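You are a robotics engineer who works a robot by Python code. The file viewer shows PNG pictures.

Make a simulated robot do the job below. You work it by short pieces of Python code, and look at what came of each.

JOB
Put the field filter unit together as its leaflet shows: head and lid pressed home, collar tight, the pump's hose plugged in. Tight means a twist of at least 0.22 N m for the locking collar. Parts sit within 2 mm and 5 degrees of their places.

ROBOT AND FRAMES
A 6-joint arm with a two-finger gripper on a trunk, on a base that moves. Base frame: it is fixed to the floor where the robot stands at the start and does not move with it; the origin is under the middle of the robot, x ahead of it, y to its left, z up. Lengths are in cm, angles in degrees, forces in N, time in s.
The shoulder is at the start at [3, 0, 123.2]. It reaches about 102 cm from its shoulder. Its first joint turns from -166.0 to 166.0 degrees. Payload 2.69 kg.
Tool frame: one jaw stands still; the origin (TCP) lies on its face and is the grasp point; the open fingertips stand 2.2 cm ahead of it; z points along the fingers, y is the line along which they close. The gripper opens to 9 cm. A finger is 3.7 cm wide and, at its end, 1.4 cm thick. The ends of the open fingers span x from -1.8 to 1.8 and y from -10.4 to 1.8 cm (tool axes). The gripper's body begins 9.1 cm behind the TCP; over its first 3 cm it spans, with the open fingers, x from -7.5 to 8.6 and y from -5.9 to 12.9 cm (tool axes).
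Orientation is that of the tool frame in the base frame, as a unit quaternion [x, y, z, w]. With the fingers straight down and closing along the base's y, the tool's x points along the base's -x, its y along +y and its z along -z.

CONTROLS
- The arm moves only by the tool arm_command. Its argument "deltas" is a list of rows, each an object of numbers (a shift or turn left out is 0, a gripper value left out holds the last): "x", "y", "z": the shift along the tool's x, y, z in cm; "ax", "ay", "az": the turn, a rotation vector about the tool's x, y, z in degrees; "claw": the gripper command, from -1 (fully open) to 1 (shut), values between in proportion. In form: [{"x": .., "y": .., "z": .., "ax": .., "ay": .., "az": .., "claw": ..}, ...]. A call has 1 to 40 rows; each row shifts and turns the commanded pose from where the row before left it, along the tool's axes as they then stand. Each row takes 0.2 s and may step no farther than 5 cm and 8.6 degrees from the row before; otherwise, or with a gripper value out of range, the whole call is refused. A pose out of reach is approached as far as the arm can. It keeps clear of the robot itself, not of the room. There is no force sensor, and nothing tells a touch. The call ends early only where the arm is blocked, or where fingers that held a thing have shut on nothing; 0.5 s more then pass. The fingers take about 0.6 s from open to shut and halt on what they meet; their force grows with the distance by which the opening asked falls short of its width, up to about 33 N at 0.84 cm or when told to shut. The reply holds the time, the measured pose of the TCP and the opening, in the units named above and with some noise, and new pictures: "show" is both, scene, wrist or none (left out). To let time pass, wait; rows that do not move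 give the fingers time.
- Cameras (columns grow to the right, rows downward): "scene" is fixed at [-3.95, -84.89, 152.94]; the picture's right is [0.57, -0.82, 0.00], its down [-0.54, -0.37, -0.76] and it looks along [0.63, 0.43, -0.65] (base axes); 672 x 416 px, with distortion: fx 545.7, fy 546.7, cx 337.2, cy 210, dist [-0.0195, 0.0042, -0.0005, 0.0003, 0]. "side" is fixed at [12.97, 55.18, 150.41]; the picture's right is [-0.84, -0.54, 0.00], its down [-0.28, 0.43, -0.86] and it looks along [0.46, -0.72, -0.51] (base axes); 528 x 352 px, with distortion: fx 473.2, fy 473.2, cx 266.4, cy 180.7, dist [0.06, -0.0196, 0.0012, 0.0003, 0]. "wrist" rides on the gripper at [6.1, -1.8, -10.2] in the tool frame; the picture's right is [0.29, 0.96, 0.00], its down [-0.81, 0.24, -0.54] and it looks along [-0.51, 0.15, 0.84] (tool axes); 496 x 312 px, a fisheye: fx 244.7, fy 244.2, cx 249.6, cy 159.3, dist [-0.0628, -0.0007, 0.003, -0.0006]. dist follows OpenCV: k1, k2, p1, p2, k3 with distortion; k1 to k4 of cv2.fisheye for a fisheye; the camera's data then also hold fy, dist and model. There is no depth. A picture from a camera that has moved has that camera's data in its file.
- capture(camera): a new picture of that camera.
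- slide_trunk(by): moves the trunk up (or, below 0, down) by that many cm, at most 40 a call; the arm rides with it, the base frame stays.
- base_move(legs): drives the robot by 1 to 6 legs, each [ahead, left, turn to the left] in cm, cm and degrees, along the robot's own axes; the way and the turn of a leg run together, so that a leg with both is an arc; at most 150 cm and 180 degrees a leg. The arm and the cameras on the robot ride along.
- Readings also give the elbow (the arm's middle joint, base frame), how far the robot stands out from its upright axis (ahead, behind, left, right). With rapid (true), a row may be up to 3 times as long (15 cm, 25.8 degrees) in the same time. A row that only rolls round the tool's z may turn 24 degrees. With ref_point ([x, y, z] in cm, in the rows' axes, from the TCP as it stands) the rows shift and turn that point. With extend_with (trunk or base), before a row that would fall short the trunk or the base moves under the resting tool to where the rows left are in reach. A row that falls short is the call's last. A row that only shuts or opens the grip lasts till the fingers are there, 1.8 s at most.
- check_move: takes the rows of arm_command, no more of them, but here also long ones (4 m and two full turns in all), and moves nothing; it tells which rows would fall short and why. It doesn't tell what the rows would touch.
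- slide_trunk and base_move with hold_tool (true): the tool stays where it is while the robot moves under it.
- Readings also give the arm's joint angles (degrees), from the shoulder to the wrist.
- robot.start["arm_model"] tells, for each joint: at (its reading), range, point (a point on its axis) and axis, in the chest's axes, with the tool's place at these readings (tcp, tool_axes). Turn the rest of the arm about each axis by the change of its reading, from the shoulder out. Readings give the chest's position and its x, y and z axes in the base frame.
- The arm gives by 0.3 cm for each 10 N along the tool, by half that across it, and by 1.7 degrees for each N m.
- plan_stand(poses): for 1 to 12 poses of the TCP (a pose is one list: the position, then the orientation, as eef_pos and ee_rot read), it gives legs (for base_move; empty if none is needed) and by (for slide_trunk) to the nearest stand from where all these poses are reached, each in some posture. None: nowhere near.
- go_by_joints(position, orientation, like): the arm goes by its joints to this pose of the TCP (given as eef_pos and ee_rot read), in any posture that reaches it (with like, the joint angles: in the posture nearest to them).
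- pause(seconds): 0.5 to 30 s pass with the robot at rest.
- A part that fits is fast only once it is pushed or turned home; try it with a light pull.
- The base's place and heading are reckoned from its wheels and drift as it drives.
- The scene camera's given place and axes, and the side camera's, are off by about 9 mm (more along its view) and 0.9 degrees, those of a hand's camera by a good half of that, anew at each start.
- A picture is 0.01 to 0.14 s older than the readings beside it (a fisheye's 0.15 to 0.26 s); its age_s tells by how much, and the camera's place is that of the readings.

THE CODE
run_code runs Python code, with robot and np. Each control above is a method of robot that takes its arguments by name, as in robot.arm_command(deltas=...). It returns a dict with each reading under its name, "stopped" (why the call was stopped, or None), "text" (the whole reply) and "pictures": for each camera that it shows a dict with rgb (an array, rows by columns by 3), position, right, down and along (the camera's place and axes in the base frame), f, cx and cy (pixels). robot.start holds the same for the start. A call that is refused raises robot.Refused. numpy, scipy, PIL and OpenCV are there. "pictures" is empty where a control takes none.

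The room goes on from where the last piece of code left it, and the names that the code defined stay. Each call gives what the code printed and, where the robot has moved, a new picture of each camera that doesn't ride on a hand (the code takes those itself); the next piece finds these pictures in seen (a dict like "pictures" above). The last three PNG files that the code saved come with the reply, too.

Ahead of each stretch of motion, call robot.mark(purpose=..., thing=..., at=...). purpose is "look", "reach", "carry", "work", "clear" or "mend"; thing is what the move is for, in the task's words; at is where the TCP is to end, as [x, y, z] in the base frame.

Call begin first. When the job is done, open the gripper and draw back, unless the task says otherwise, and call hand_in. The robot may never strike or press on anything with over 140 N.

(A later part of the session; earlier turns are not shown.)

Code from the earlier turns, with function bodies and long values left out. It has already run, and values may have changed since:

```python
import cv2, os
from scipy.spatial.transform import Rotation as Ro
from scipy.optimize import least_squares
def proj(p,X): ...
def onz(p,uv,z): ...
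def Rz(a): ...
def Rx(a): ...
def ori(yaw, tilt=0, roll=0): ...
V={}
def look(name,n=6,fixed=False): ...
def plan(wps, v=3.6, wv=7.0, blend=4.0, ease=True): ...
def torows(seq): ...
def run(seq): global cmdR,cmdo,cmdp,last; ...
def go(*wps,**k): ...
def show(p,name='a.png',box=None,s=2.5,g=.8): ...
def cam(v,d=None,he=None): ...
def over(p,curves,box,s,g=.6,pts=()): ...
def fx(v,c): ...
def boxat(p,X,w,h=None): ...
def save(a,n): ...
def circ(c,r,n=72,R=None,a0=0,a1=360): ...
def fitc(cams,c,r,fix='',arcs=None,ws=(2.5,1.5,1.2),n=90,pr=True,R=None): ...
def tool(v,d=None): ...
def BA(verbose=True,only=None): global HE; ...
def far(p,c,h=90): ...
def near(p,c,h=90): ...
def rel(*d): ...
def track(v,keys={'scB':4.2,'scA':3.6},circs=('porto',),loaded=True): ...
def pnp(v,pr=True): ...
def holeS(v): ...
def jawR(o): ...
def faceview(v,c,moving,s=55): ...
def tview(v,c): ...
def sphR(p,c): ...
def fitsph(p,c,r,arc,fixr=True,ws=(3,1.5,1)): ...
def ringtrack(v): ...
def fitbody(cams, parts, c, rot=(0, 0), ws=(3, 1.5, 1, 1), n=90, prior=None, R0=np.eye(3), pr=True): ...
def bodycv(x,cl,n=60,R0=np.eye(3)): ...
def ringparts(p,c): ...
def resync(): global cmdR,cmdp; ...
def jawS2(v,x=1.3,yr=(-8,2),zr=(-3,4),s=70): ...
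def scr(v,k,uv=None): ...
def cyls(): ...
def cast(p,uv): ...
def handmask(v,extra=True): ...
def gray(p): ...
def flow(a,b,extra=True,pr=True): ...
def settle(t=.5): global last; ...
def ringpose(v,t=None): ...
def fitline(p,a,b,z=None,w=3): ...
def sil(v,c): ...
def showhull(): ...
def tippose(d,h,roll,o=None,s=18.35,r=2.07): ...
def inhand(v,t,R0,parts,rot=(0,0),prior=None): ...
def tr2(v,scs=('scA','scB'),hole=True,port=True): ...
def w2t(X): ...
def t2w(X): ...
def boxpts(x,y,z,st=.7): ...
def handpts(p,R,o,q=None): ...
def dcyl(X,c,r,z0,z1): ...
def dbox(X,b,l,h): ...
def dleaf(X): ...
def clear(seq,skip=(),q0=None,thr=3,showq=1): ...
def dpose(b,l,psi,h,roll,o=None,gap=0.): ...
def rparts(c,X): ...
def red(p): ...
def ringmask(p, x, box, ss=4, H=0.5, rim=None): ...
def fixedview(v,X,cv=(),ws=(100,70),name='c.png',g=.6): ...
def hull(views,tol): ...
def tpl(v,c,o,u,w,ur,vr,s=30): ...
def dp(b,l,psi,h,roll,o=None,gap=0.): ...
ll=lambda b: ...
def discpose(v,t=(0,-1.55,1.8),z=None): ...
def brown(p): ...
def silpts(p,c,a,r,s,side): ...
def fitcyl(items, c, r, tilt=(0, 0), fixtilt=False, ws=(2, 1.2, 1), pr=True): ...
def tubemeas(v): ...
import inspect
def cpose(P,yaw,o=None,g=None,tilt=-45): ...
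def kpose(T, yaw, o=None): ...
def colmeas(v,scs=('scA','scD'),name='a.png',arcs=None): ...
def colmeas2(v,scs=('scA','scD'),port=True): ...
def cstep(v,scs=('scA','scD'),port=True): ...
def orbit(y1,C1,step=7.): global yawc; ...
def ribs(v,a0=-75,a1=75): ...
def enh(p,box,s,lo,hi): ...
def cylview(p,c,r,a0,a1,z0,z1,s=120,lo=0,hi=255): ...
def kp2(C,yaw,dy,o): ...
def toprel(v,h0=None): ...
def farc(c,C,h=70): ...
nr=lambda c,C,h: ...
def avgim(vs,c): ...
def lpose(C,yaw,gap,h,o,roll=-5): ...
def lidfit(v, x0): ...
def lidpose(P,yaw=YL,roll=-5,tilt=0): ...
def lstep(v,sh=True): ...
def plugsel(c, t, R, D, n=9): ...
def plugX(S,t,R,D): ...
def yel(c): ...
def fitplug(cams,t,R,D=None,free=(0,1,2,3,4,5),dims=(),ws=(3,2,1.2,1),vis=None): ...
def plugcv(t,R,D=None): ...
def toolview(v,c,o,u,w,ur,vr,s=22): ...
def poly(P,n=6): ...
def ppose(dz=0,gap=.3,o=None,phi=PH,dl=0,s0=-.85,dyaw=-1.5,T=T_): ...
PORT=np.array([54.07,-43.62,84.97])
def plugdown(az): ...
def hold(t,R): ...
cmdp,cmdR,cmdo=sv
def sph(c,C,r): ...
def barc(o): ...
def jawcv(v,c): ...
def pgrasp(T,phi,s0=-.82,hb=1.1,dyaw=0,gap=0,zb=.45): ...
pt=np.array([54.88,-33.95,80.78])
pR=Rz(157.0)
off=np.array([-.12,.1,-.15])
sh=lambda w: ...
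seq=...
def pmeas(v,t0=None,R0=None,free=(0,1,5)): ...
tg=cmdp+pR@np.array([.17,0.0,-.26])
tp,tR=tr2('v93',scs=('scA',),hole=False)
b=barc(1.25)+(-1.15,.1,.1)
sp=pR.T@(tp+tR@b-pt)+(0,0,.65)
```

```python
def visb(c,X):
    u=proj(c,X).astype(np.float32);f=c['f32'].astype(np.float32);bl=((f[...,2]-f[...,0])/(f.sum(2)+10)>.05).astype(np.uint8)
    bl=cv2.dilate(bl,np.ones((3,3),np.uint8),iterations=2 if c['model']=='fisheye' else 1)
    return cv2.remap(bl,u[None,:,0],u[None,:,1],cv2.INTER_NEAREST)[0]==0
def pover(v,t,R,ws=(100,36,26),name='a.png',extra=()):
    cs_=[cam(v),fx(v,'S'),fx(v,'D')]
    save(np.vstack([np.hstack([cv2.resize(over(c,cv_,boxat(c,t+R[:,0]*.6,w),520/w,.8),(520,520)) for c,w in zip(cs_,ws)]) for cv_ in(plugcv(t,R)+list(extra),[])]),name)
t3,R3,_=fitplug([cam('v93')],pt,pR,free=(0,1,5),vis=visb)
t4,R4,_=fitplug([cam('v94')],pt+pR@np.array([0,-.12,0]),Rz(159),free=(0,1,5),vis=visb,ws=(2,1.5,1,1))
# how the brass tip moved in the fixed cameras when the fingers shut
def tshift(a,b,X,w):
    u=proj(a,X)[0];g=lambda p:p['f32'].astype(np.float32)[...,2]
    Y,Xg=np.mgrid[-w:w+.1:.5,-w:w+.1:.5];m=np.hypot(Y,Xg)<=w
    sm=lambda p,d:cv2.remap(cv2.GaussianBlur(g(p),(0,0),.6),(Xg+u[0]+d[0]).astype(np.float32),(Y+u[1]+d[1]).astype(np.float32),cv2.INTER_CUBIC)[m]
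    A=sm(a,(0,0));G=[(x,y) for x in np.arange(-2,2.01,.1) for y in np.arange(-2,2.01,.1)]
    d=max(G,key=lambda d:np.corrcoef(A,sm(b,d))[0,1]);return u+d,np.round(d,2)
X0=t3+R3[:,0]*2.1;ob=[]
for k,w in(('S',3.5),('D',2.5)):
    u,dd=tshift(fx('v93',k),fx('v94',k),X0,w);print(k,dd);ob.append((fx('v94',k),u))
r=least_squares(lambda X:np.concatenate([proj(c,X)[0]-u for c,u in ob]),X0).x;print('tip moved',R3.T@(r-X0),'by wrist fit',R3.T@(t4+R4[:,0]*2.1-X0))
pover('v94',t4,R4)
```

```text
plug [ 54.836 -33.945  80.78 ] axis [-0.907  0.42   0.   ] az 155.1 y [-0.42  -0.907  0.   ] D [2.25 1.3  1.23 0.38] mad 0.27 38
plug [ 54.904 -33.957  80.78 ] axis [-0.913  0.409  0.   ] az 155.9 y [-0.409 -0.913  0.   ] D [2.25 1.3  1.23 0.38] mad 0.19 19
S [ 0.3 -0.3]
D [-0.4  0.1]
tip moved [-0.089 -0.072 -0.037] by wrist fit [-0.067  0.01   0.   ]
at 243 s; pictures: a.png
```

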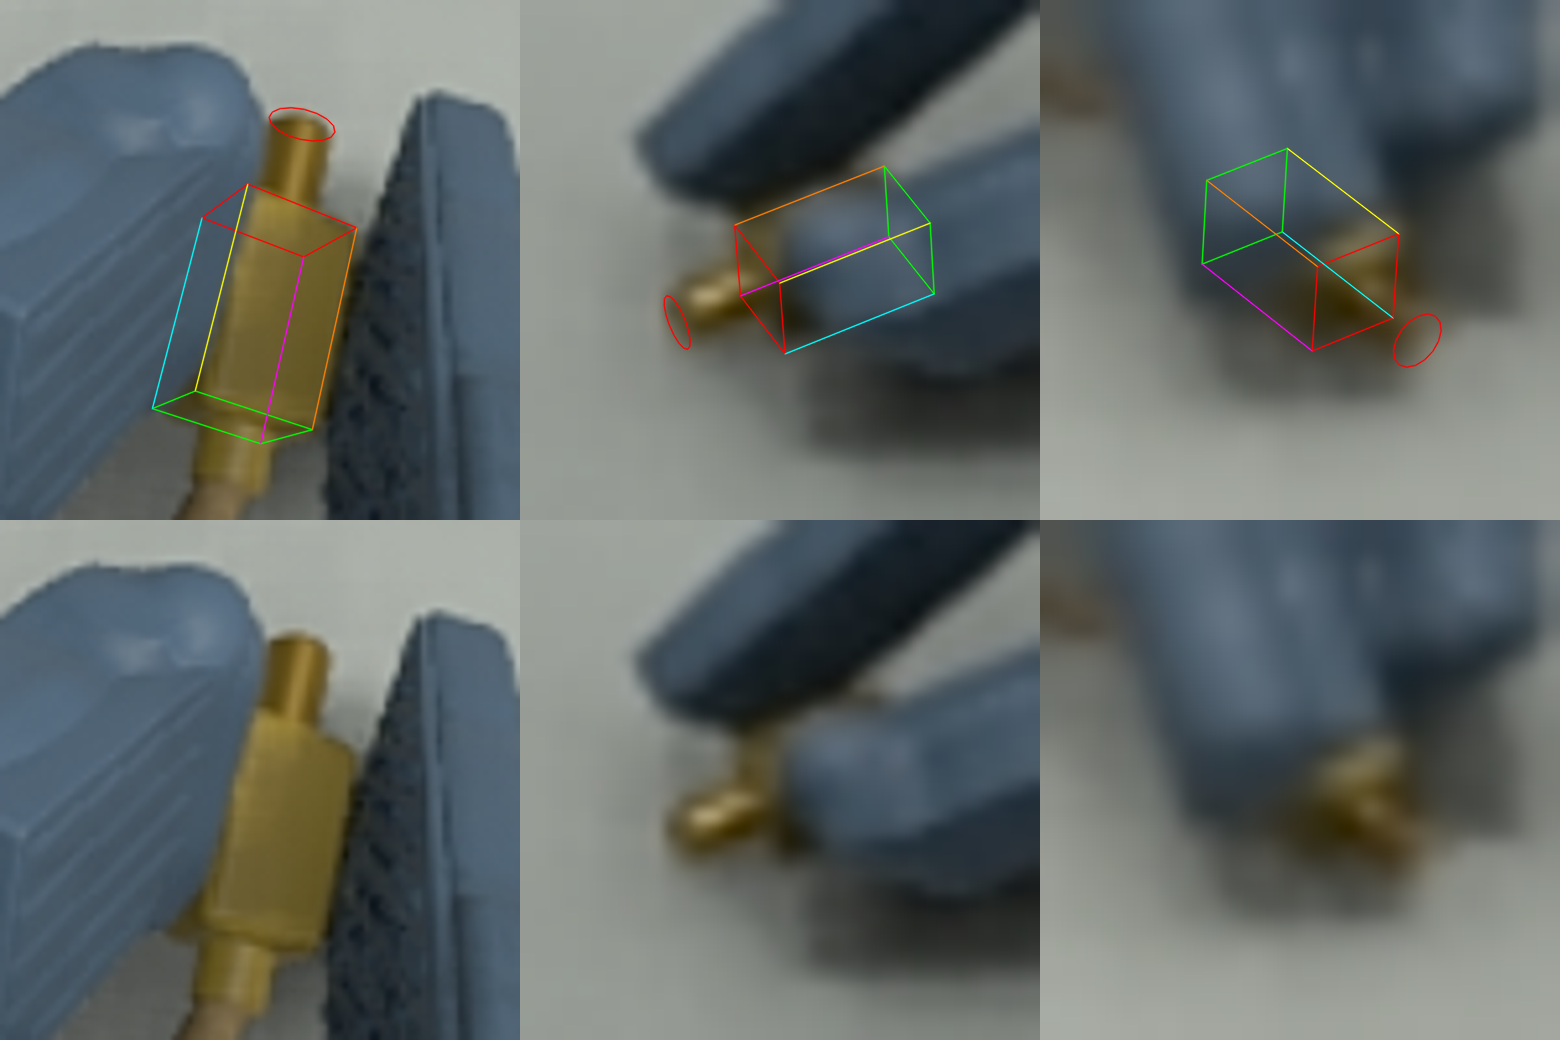

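```python
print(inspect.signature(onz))
cp=lambda u:(np.array(u)+.5)/6-.5+(160,100)
for v,u1,u2 in(('v92',(420,152),(342,492)),('v94',(424,170),(352,520))):
    c=cam(v);A=np.ravel(onz(c,cp(u1),80.78));B=np.ravel(onz(c,cp(u2),80.78));az=np.degrees(np.arctan2(*(A-B)[1::-1]));print(v,A,B,az)
R4=Rz(az);t4=B+R4[:,0]*((t4-B)@R4[:,0]-.04);print(t4)
tp,tR=tool('v94');gp=R4.T@(tp-t4);gR=R4.T@tR;plT=tR.T@(t4-tp);plR=tR.T@R4;print(plT,plR[:,0])
pover('v94',t4,R4)
def overshoot():
    F=np.array([[x,0.12,2.17] for x in np.linspace(-1.5,1.5,61)])@gR.T+gp;m=np.hypot(F[:,1],F[:,2])<.9;return F[m,0].max()-1.12 if m.any() else None,np.hypot(F[:,1],F[:,2]).min()
print(overshoot())
RF=plugdown(73.15)
now=cmdp+cmdR@plT
Rm=Ro.from_matrix(R4);Rmid=(Ro.from_rotvec(Ro.from_matrix(RF@R4.T).as_rotvec()*.45)*Rm).as_matrix()
off=np.array([0,.1,0.])
def ppath(wps,wv=5.,v=2.):
    # interpolate the plug's own pose, so that it does not swing
    global cmdp,cmdR
    sv=(cmdp.copy(),cmdR.copy());cmdp,cmdR=cmdp+cmdR@plT,cmdR@plR
    s=plan(wps,v=v,wv=wv,blend=3);cmdp,cmdR=sv
    return [(t+R@gp,R@gR,o) for t,R,o in s]
sq=ppath([(np.array([55,-37.5,90.5]),Rmid),(PORT+(.1,.5,4.6),RF),(PORT-off+(0,0,1.12+1.23+.8),RF)])
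Q=clear(sq,thr=4);print(Q.round(0));print(robot.check_move(deltas=torows(sq))['text'])
```

```text
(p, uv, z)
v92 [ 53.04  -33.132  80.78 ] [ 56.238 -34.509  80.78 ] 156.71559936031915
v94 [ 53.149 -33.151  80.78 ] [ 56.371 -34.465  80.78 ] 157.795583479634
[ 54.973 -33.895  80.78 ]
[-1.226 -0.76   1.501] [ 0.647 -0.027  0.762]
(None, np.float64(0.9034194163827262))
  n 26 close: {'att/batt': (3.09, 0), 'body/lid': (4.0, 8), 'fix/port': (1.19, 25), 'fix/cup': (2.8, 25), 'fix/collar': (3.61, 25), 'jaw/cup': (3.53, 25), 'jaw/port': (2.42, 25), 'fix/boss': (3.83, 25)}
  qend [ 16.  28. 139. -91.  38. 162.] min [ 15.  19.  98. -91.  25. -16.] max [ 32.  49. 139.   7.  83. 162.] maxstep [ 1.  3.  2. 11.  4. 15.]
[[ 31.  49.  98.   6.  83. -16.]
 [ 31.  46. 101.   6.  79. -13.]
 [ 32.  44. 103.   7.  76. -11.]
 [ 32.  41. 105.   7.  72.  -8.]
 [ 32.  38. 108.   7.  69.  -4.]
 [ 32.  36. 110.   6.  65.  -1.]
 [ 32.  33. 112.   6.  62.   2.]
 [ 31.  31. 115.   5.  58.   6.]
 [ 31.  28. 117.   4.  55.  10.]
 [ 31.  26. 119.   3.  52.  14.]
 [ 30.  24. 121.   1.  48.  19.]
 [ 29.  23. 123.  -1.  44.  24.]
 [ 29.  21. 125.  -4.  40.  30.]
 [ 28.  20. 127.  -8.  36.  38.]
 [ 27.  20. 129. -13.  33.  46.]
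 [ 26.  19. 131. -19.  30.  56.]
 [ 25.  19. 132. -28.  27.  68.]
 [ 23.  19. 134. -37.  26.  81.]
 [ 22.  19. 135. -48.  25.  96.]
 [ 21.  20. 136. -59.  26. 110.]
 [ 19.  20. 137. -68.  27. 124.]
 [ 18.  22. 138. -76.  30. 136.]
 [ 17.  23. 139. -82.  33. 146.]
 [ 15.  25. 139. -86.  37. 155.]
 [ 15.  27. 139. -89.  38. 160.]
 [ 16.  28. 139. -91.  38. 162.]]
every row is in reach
at 243 s; pictures: scene, side, a.png
```

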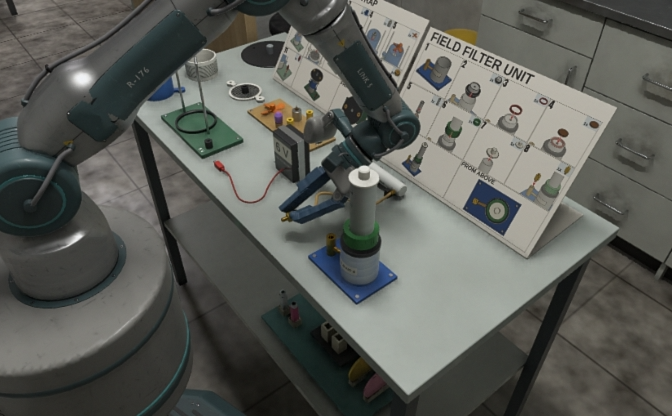

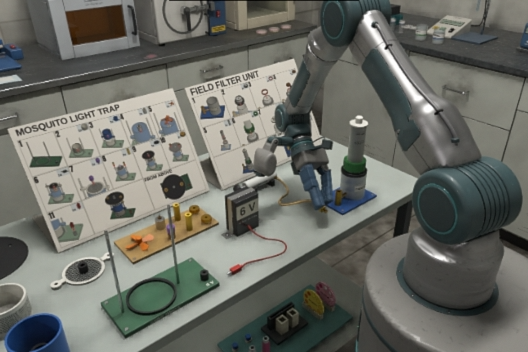

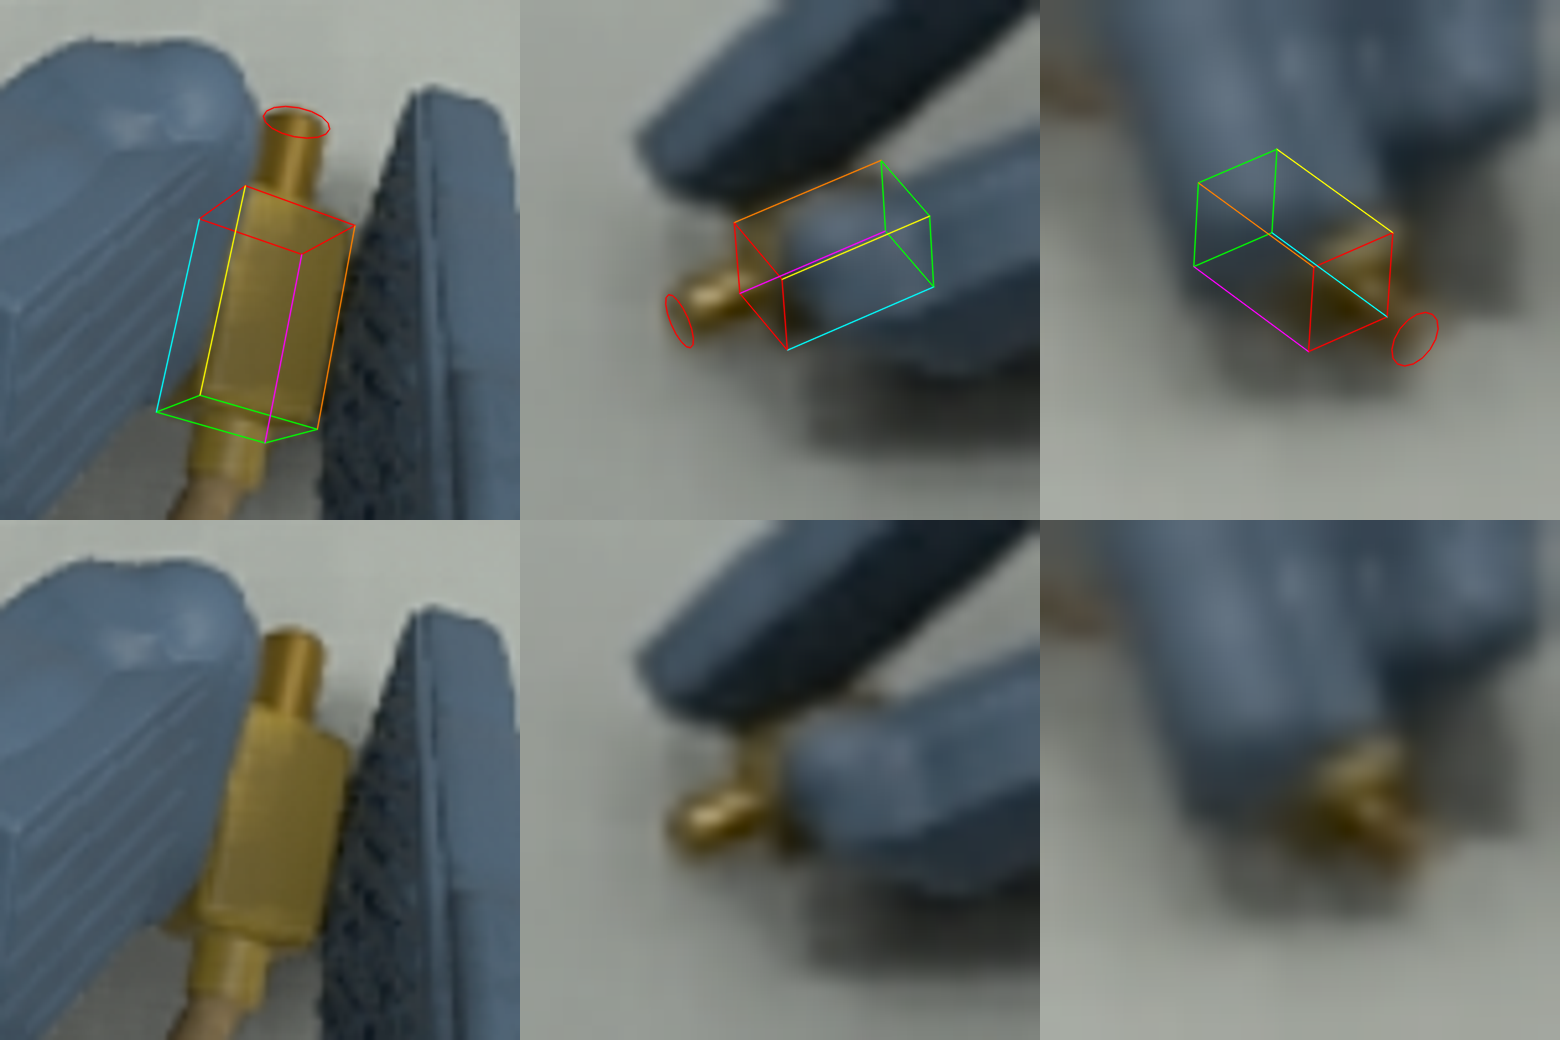

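```python
run(sq);settle();look('v96',8,fixed=True);show(V['v96'],'a.png');fixedview('v96',PORT+(0,0,2),ws=(70,50))
tp,tR=tool('v96');pover('v96',tp+tR@plT,tR@plR,ws=(130,50,36),name='b.png',extra=[circ(PORT,.9)])
```

```text
t 248.8 cmd [ 54.82 -41.81  88.49] eef-cmd [-0.14  0.08 -0.11] cam-cmd [-0.12  0.14  0.07] rot [-0.02 -0.18  0.32] [-0.09 -0.15  0.14] open 1.28 q [15.5, 27.9, 0.0, 139.1, -91.8, 38.3, 162.7] chest [17.72, -17.19, 108.03]  
t 249.8 cmd [ 54.82 -41.81  88.49] eef-cmd [-0.16  0.1  -0.1 ] cam-cmd [-0.13  0.14  0.08] rot [-0.12 -0.14  0.22] [-0.06 -0.13  0.13] open 1.28 q [15.5, 27.9, 0.0, 139.1, -91.7, 38.3, 162.6] chest [17.71, -17.18, 108.03]
at 257 s; pictures: scene, side, a.png, c.png, b.png
```

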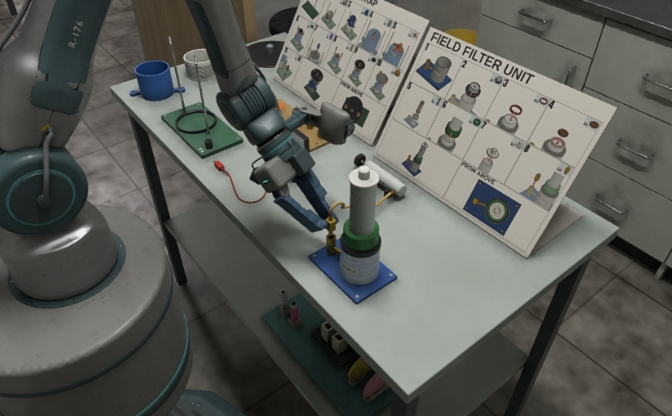

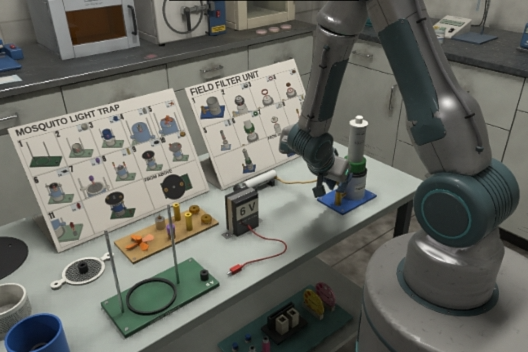

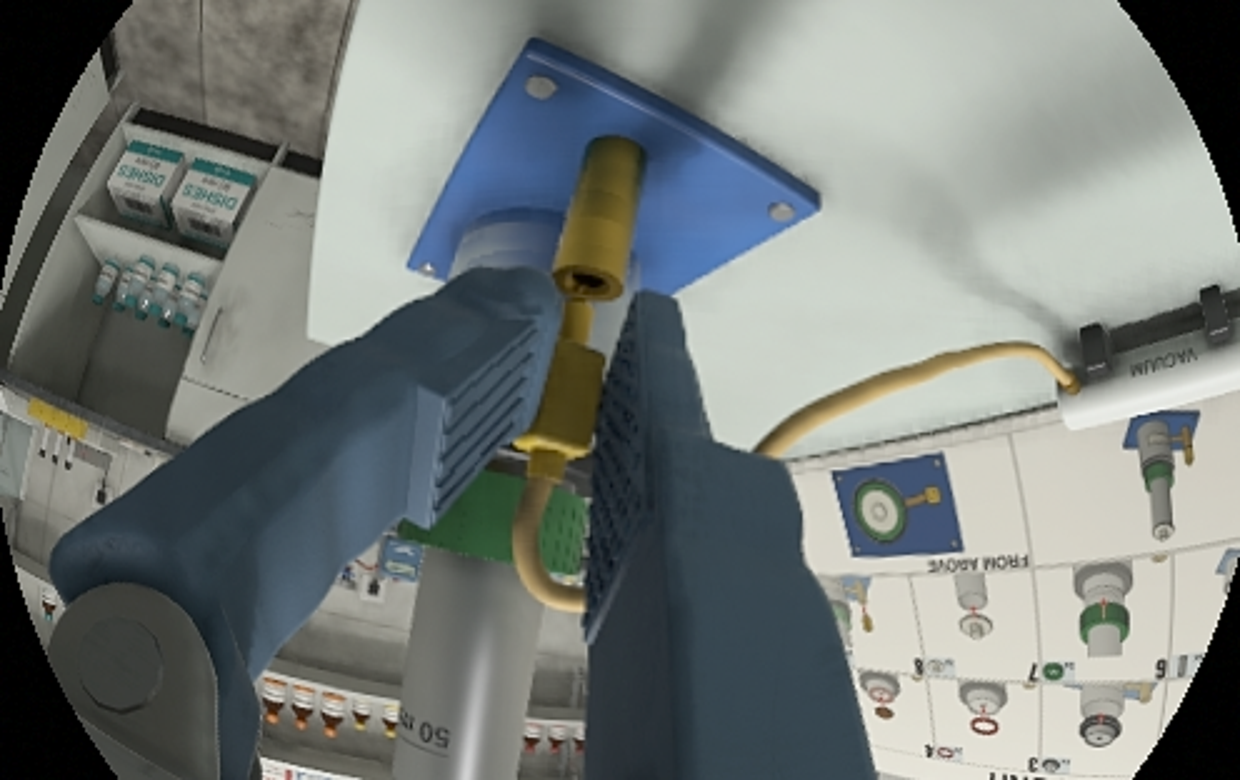

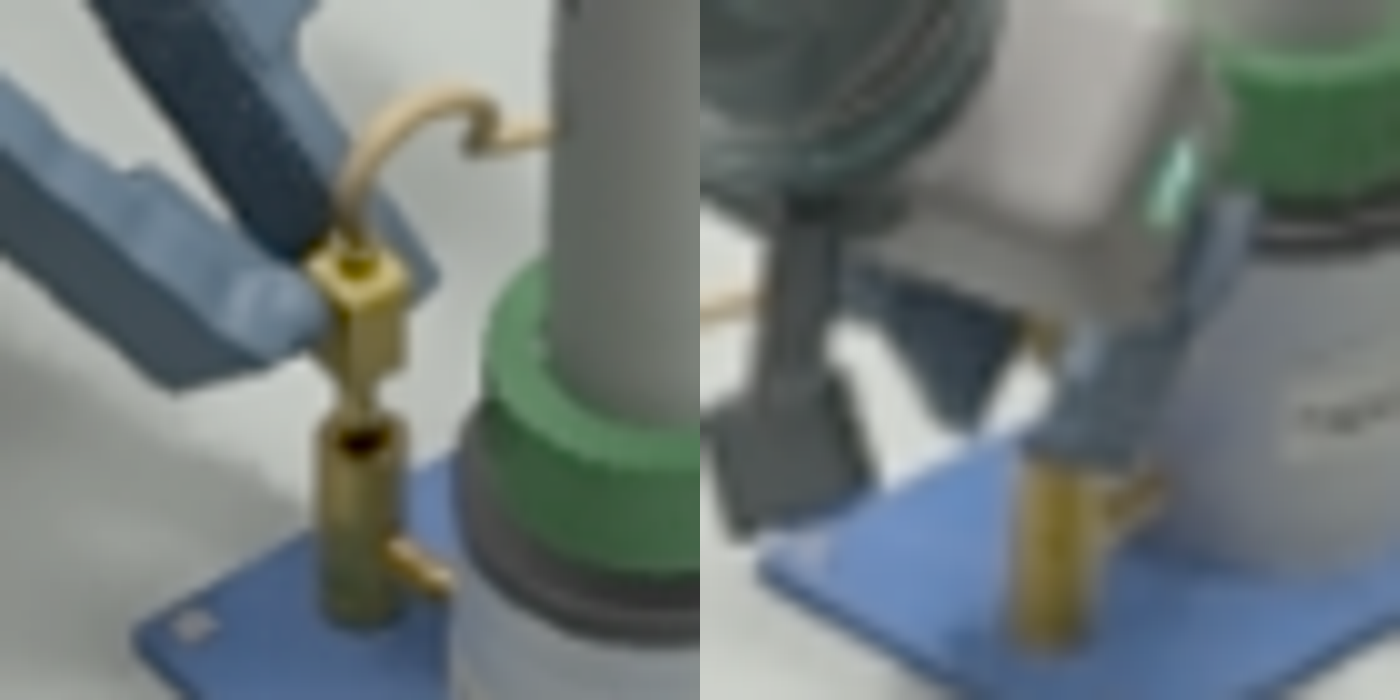

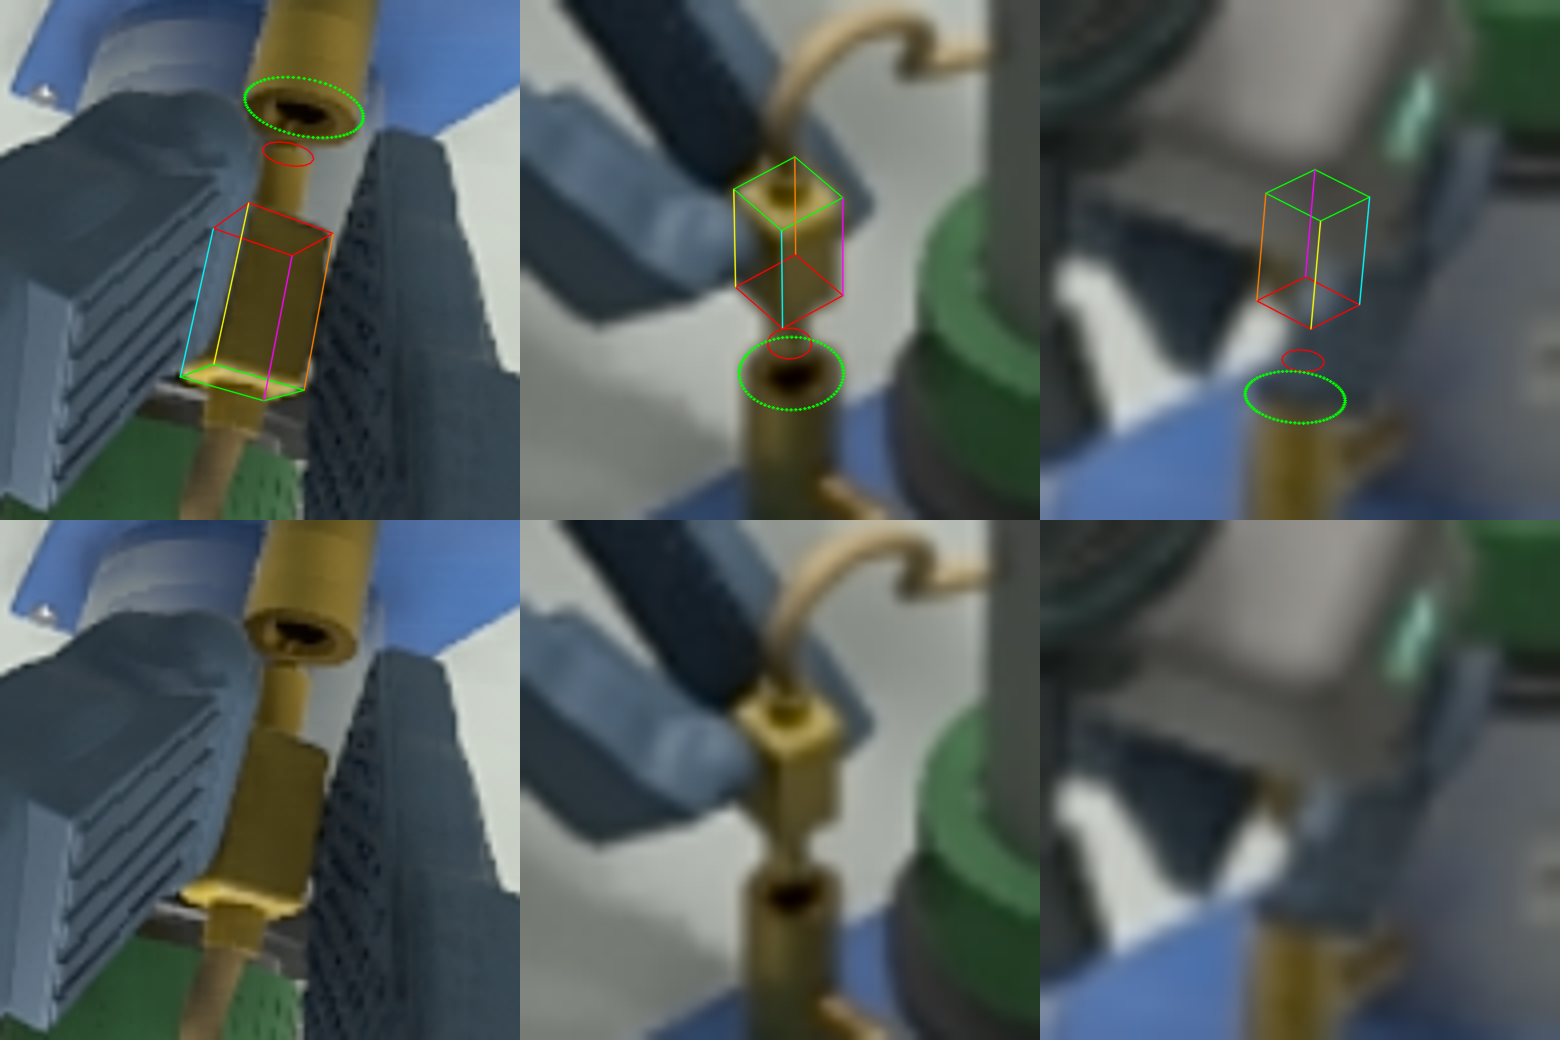

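```python
def ptip(v,tr=True):
    if tr: tp,tR=tr2(v,scs=('scA','scD'),hole=False,port=False)
    tp,tR=tool(v);c=cam(v);t=tp+tR@plT;R=tR@plR;tip=t+R[:,0]*2.35
    x=fitcyl([(c,(.3,3),(.3,3))],PORT-(0,0,3.6),.9,fixtilt=True,pr=False,ws=(3,1.5,1))
    print('   tip',tip.round(3),'axis',R[:,0].round(3),'port by wrist silhouettes',x[[0,1,4]].round(3),'face-port',round(t[2]-1.12-PORT[2],3),'cmd face',round((cmdp+cmdR@plT)[2]-1.12-PORT[2],3))
    return t,R,tip
t,R,tip=ptip('v96');c=cam('v96');s=fx('v96','S')
po=fitc([c],PORT,.9,fix='z');po=fitc([c],PORT,.9,fix='zr')
# sideways offset in the scene camera: centres of the port and of the brass tip
def prof(p,X,w=1.4):
    r=np.cross(np.array(X)-p['position'],[0,0,1.]);r/=np.linalg.norm(r);u=np.arange(-w,w,.02);m=proj(p,X+u[:,None]*r).astype(np.float32);f=cv2.remap(p['f32'].astype(np.float32),m[None,:,0],m[None,:,1],cv2.INTER_CUBIC)[0]
    g=np.gradient(cv2.GaussianBlur(f[:,2][None],(0,0),2)[0]);return (u[g.argmin()]+u[g.argmax()])/2,(u[g.argmax()]-u[g.argmin()])/2,r
print('port',[np.round(prof(s,PORT+(0,0,z))[:2],3) for z in(0,-.3,-.6)],'tip',[np.round(prof(s,tip+(0,0,z),.8)[:2],3) for z in(.25,.35,.45)],prof(s,PORT)[2])
pover('v96',t,R,ws=(110,36,36),extra=[circ(PORT,.9)])
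```

```text
v96 tool [ 54.71 -41.66  88.43] -cmd [-0.11  0.15 -0.06] [-0.09 -0.15  0.16] d [ 0.03  0.03 -0.05  0.   -0.01 -0.01] maxres 0.2
   tip [ 53.973 -43.578  85.709] axis [ 0.003 -0.002 -1.   ] port by wrist silhouettes [ 54.058 -44.099   0.906] face-port 1.969 cmd face 2.03
fit [ 54.054 -43.791  84.97    0.886] mad 0.18 n [89]
fit [ 54.046 -43.804  84.97    0.9  ] mad 0.18 n [85]
port [array([0.01, 0.85]), array([0.03, 0.87]), array([0.  , 0.84])] tip [array([0.  , 0.38]), array([0.  , 0.38]), array([0.  , 0.38])] [ 0.58  -0.815  0.   ]
at 257 s; pictures: a.png
```

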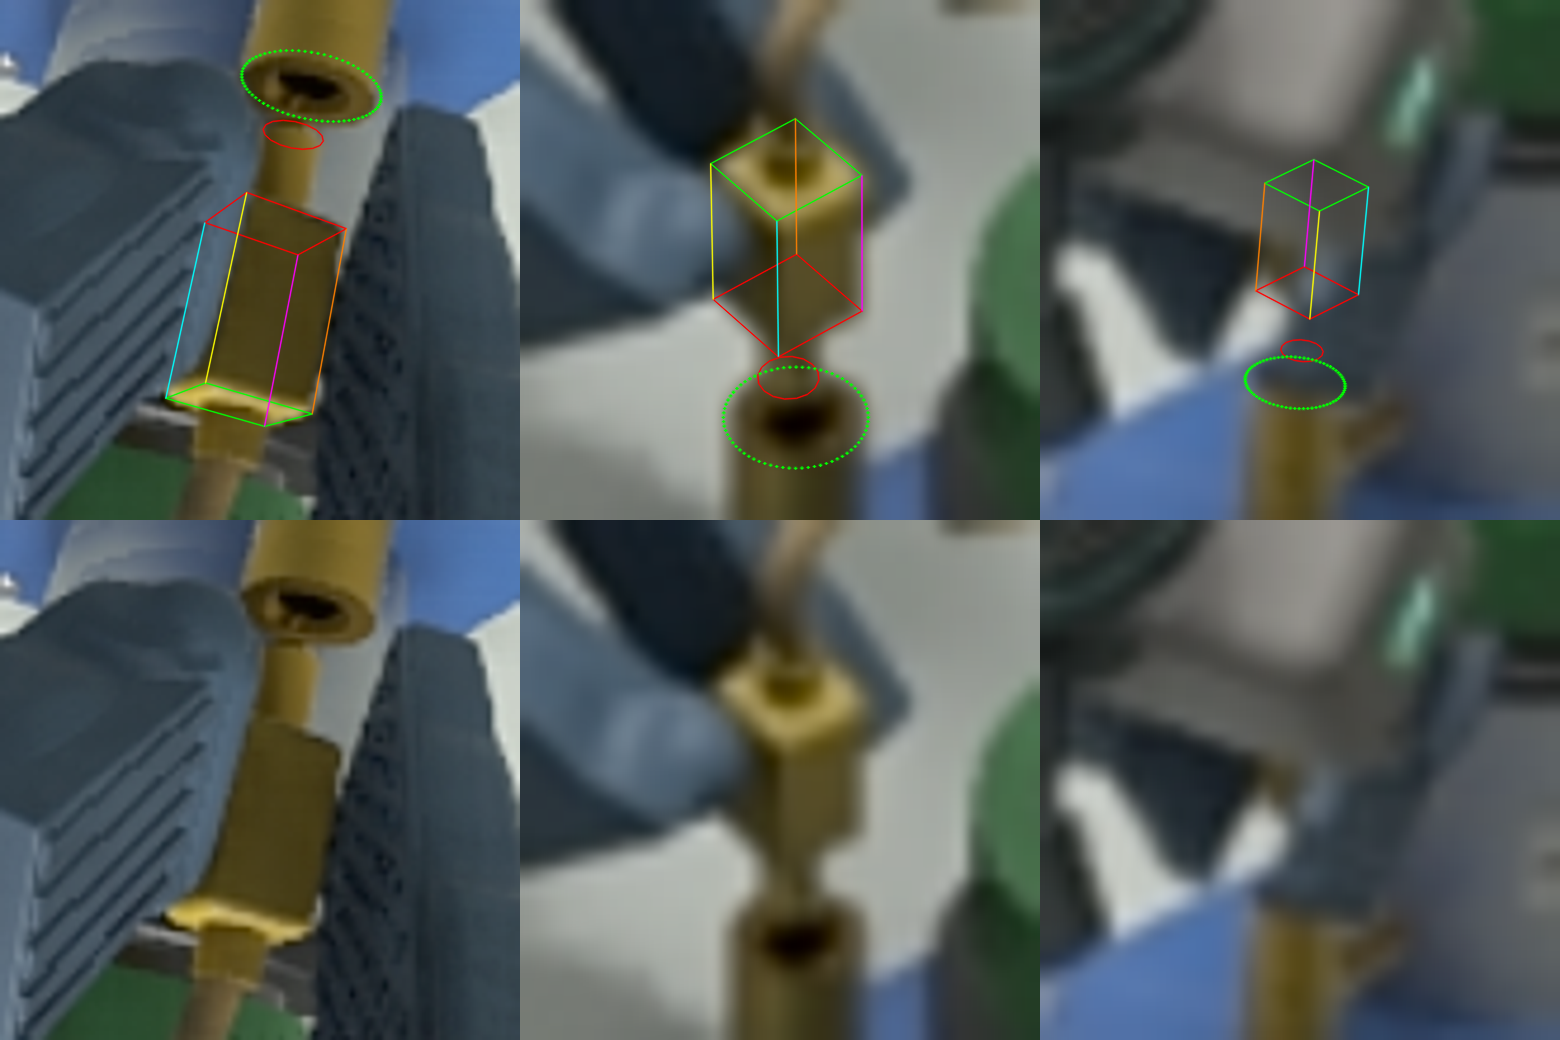

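```python
go((rel(.06,-.07,-.4),),(rel(.06,-.07,-1.2),),v=.3,blend=.1);settle();look('v97',3,fixed=True)
t,R,tip=ptip('v97');pover('v97',t,R,ws=(110,36,36),extra=[circ(PORT,.9)])
```

```text
t 261.3 cmd [ 54.88 -41.88  87.29] eef-cmd [0.11 0.11 0.01] cam-cmd [ 0.08 -0.03  0.06] rot [-0.17  0.07  0.05] [-0.19 -0.13 -0.01] open 1.24 q [15.5, 30.0, 0.0, 138.5, -93.4, 38.5, 164.7] chest [17.6, -17.21, 108.18]  
t 261.8 cmd [ 54.88 -41.88  87.29] eef-cmd [0.11 0.11 0.01] cam-cmd [ 0.08 -0.03  0.06] rot [-0.17  0.07  0.05] [-0.18 -0.14 -0.01] open 1.24 q [15.5, 30.0, 0.0, 138.5, -93.4, 38.5, 164.7] chest [17.6, -17.21, 108.18]  
v97 tool [ 54.87 -41.79  87.29] -cmd [-0.   0.1  0. ] [-0.18 -0.06 -0.01] d [-0.1   0.06 -0.03 -0.   -0.02 -0.03] maxres 1.1
   tip [ 54.129 -43.701  84.58 ] axis [ 0.001 -0.003 -1.   ] port by wrist silhouettes [ 54.083 -44.052   0.9  ] face-port 0.84 cmd face 0.83
at 262 s; pictures: scene, side, a.png
```

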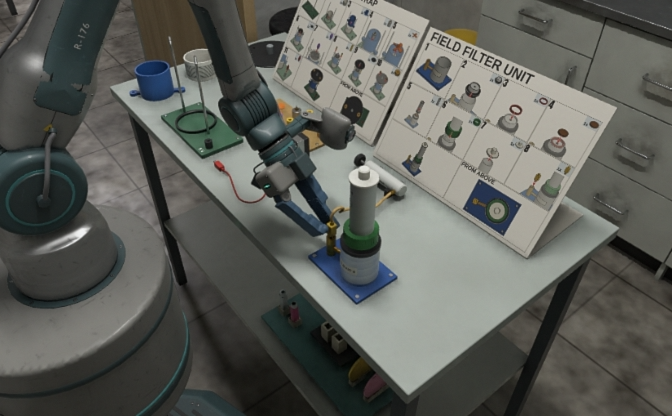

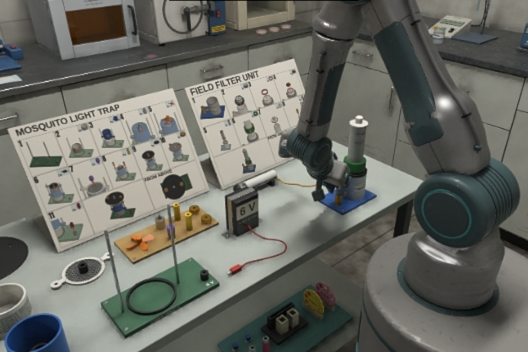

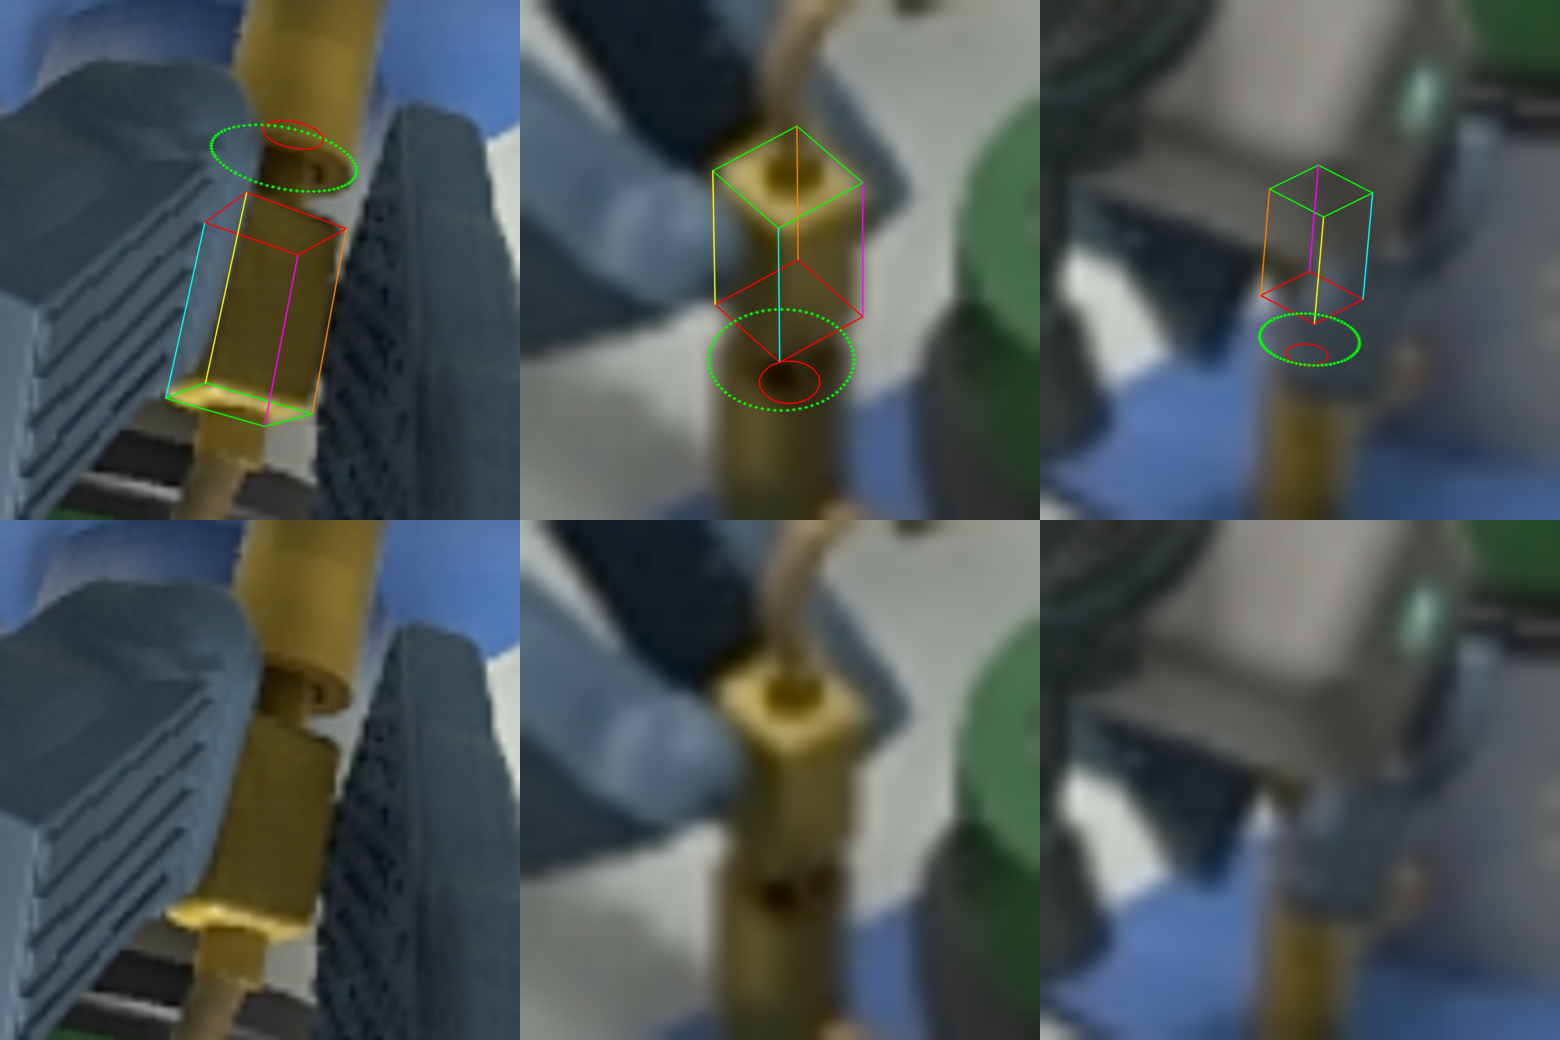

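```python
robot.mark(purpose='work',thing="pump's hose plug",at=list(map(float,rel(-.06,.06,-.8))))
go((rel(-.06,.06,-.15),),(rel(-.06,.06,-.9),),v=.22,blend=.05);settle();look('v98',3,fixed=True)
t,R,tip=ptip('v98');pover('v98',t,R,ws=(110,36,36),extra=[circ(PORT,.9)])
save(np.hstack([enh(V[v],(195,100,270,205),7,10,150) for v in('v96','v97','v98')]),'b.png')
```

```text
t 263.1 cmd [ 54.82 -41.82  86.39] eef-cmd [0.02 0.17 0.19] cam-cmd [-0.05  0.11  0.35] rot [-0.64 -0.14  0.21] [-0.63 -0.11  0.03] open 1.24 q [15.1, 31.3, 0.0, 138.7, -95.2, 39.1, 167.3] chest [17.59, -17.21, 108.19]  
t 263.6 cmd [ 54.82 -41.82  86.39] eef-cmd [0.03 0.17 0.19] cam-cmd [-0.05  0.11  0.34] rot [-0.71  0.04 -0.03] [-0.64 -0.08 -0.  ] open 1.24 q [15.1, 31.4, 0.0, 138.6, -95.1, 39.1, 167.2] chest [17.56, -17.21, 108.19]  
v98 tool [ 54.86 -41.6   86.67] -cmd [0.04 0.22 0.28] [-0.67 -0.05 -0.02] d [ 0.05  0.08  0.01  0.   -0.02 -0.  ] maxres 0.4
   tip [ 54.111 -43.541  83.969] axis [ 0.001 -0.012 -1.   ] port by wrist silhouettes [ 54.095 -44.029   0.9  ] face-port 0.228 cmd face -0.07
at 264 s; pictures: scene, side, a.png, b.png
```

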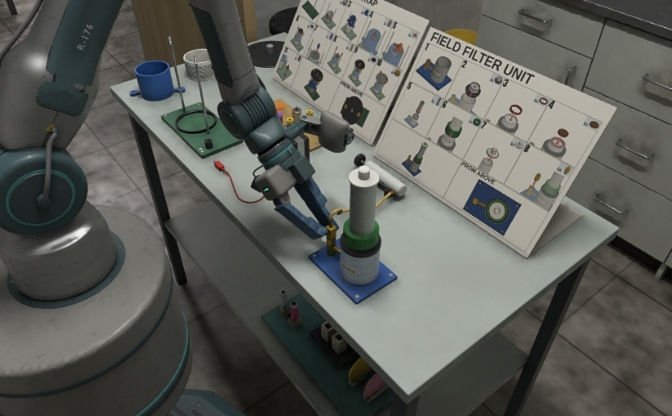

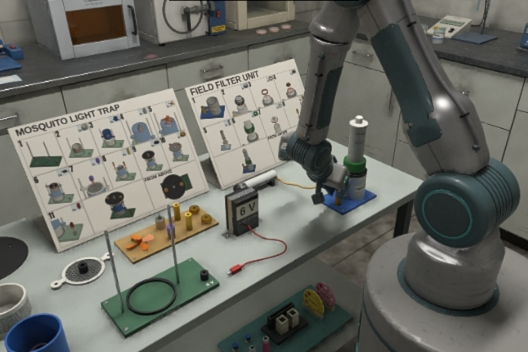

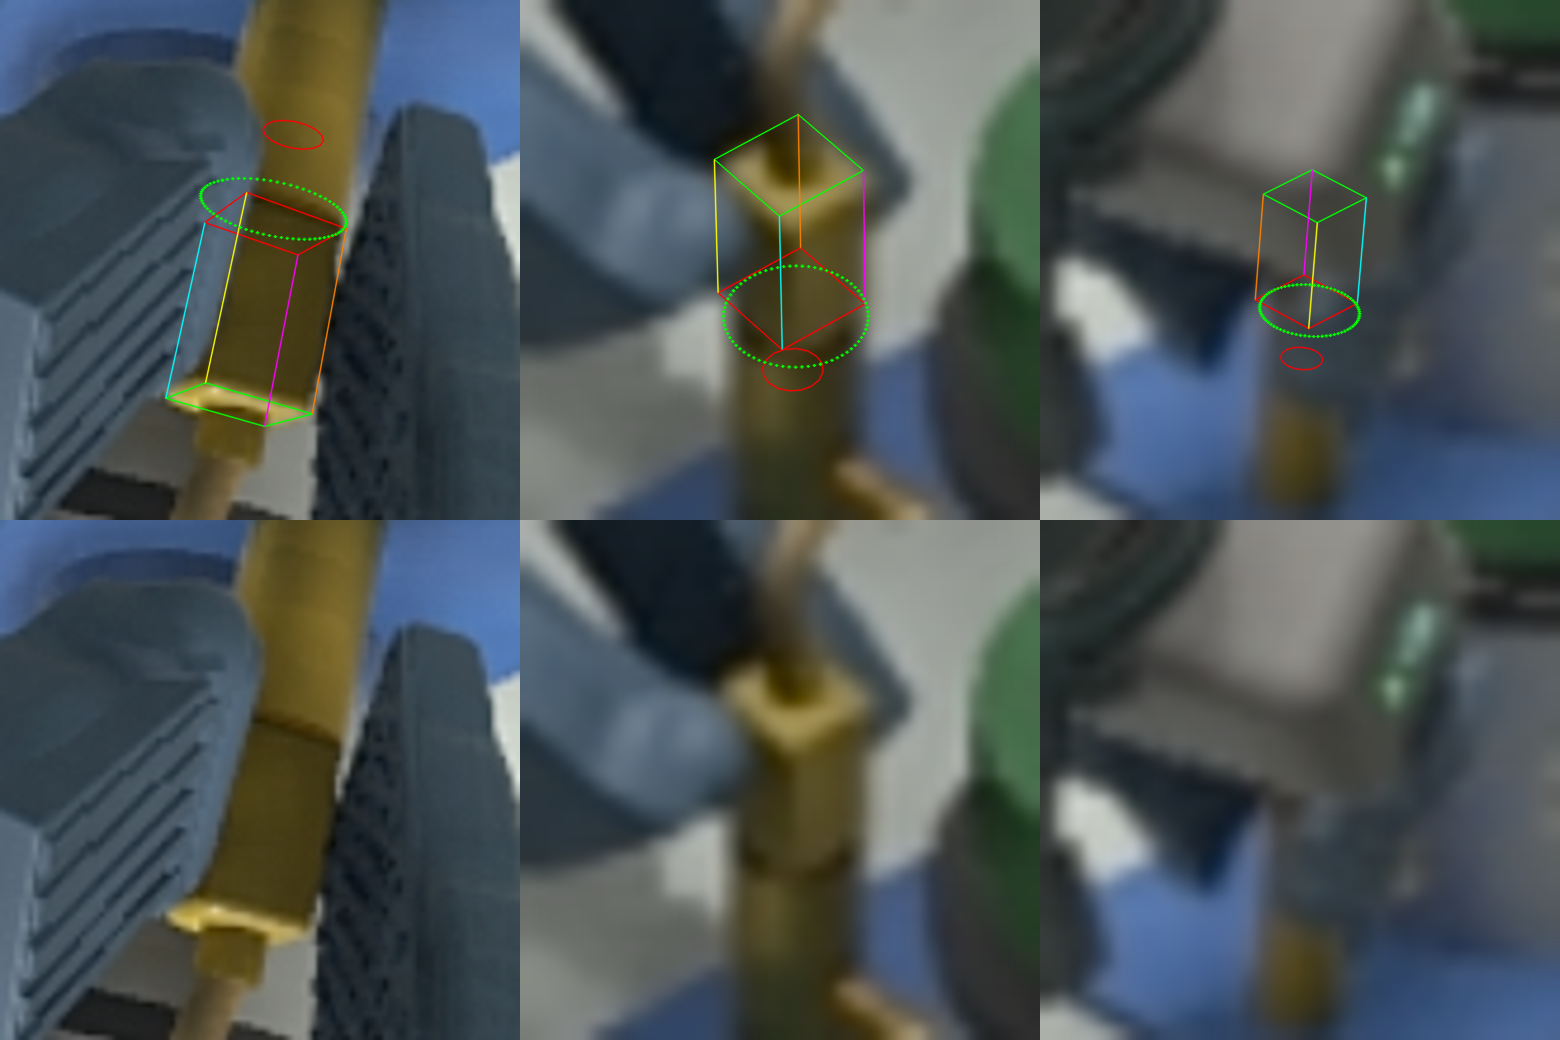

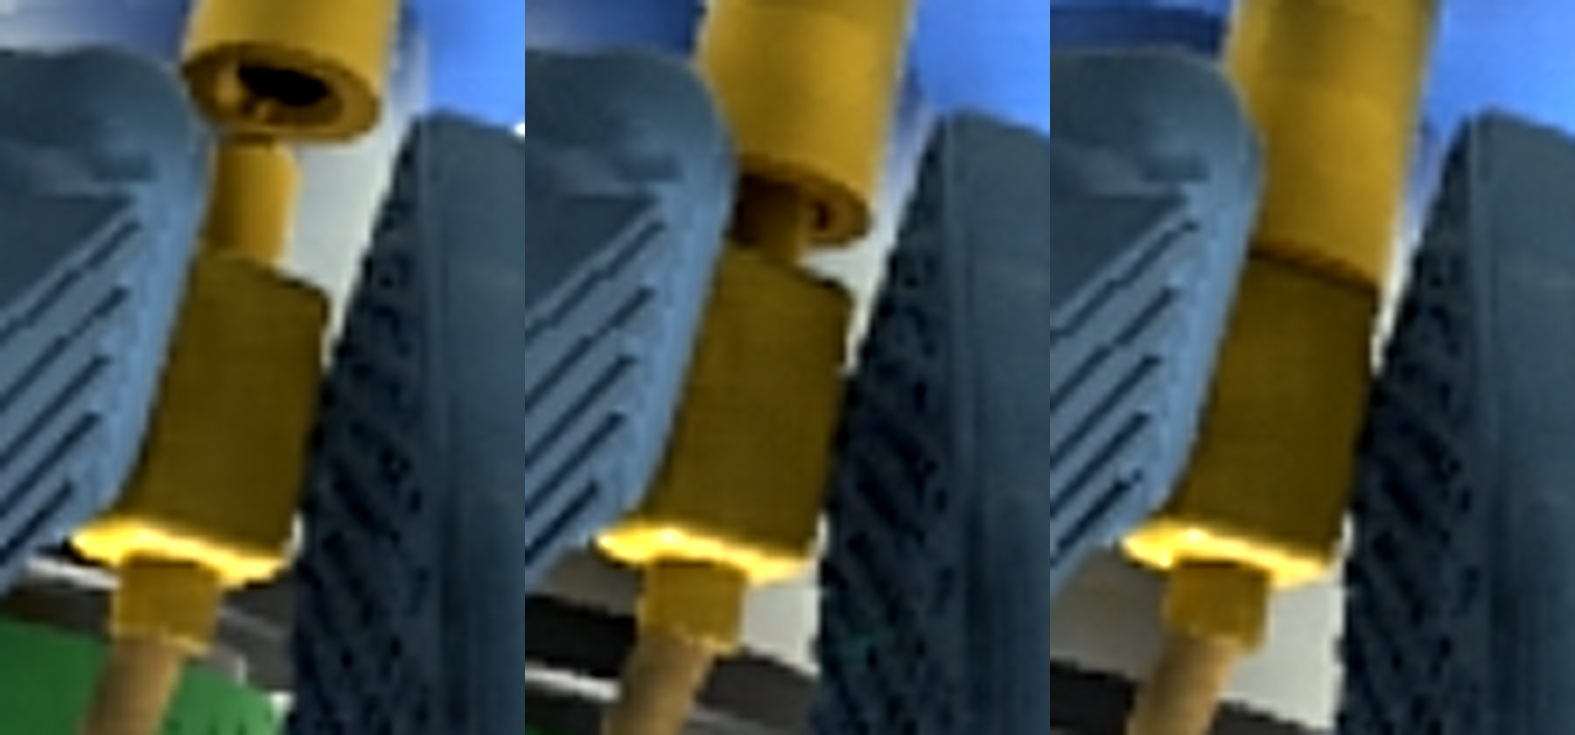

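```python
go((rel(0,0,-.4),),v=.2);settle();look('v99',3,fixed=True)
t,R,tip=ptip('v99');pover('v99',t,R,ws=(110,36,36),extra=[circ(PORT,.9)])
save(np.hstack([enh(V[v],(195,100,270,205),7,10,150) for v in('v97','v98','v99')]),'b.png')
```

```text
t 264.6 cmd [ 54.82 -41.82  85.99] eef-cmd [0.04 0.19 0.57] cam-cmd [-0.06  0.12  0.76] rot [-0.96  0.08 -0.14] [-0.99 -0.12 -0.16] open 1.24 q [14.9, 31.7, 0.0, 138.4, -95.0, 39.5, 167.4] chest [17.48, -17.19, 108.14]  
t 265.1 cmd [ 54.82 -41.82  85.99] eef-cmd [0.04 0.19 0.56] cam-cmd [-0.07  0.12  0.76] rot [-0.81  0.08 -0.13] [-0.99 -0.08 -0.2 ] open 1.24 q [14.9, 31.7, 0.0, 138.3, -94.8, 39.5, 167.3] chest [17.47, -17.18, 108.14]  
v99 tool [ 54.85 -41.67  86.6 ] -cmd [0.03 0.16 0.61] [-0.91 -0.04 -0.2 ] d [ 0.04 -0.   -0.05 -0.01 -0.04 -0.03] maxres 0.6
   tip [ 54.093 -43.613  83.912] axis [ 0.001 -0.016 -1.   ] port by wrist silhouettes [ 54.07  -44.107   0.901] face-port 0.171 cmd face -0.47
at 265 s; pictures: scene, side, a.png, b.png
```

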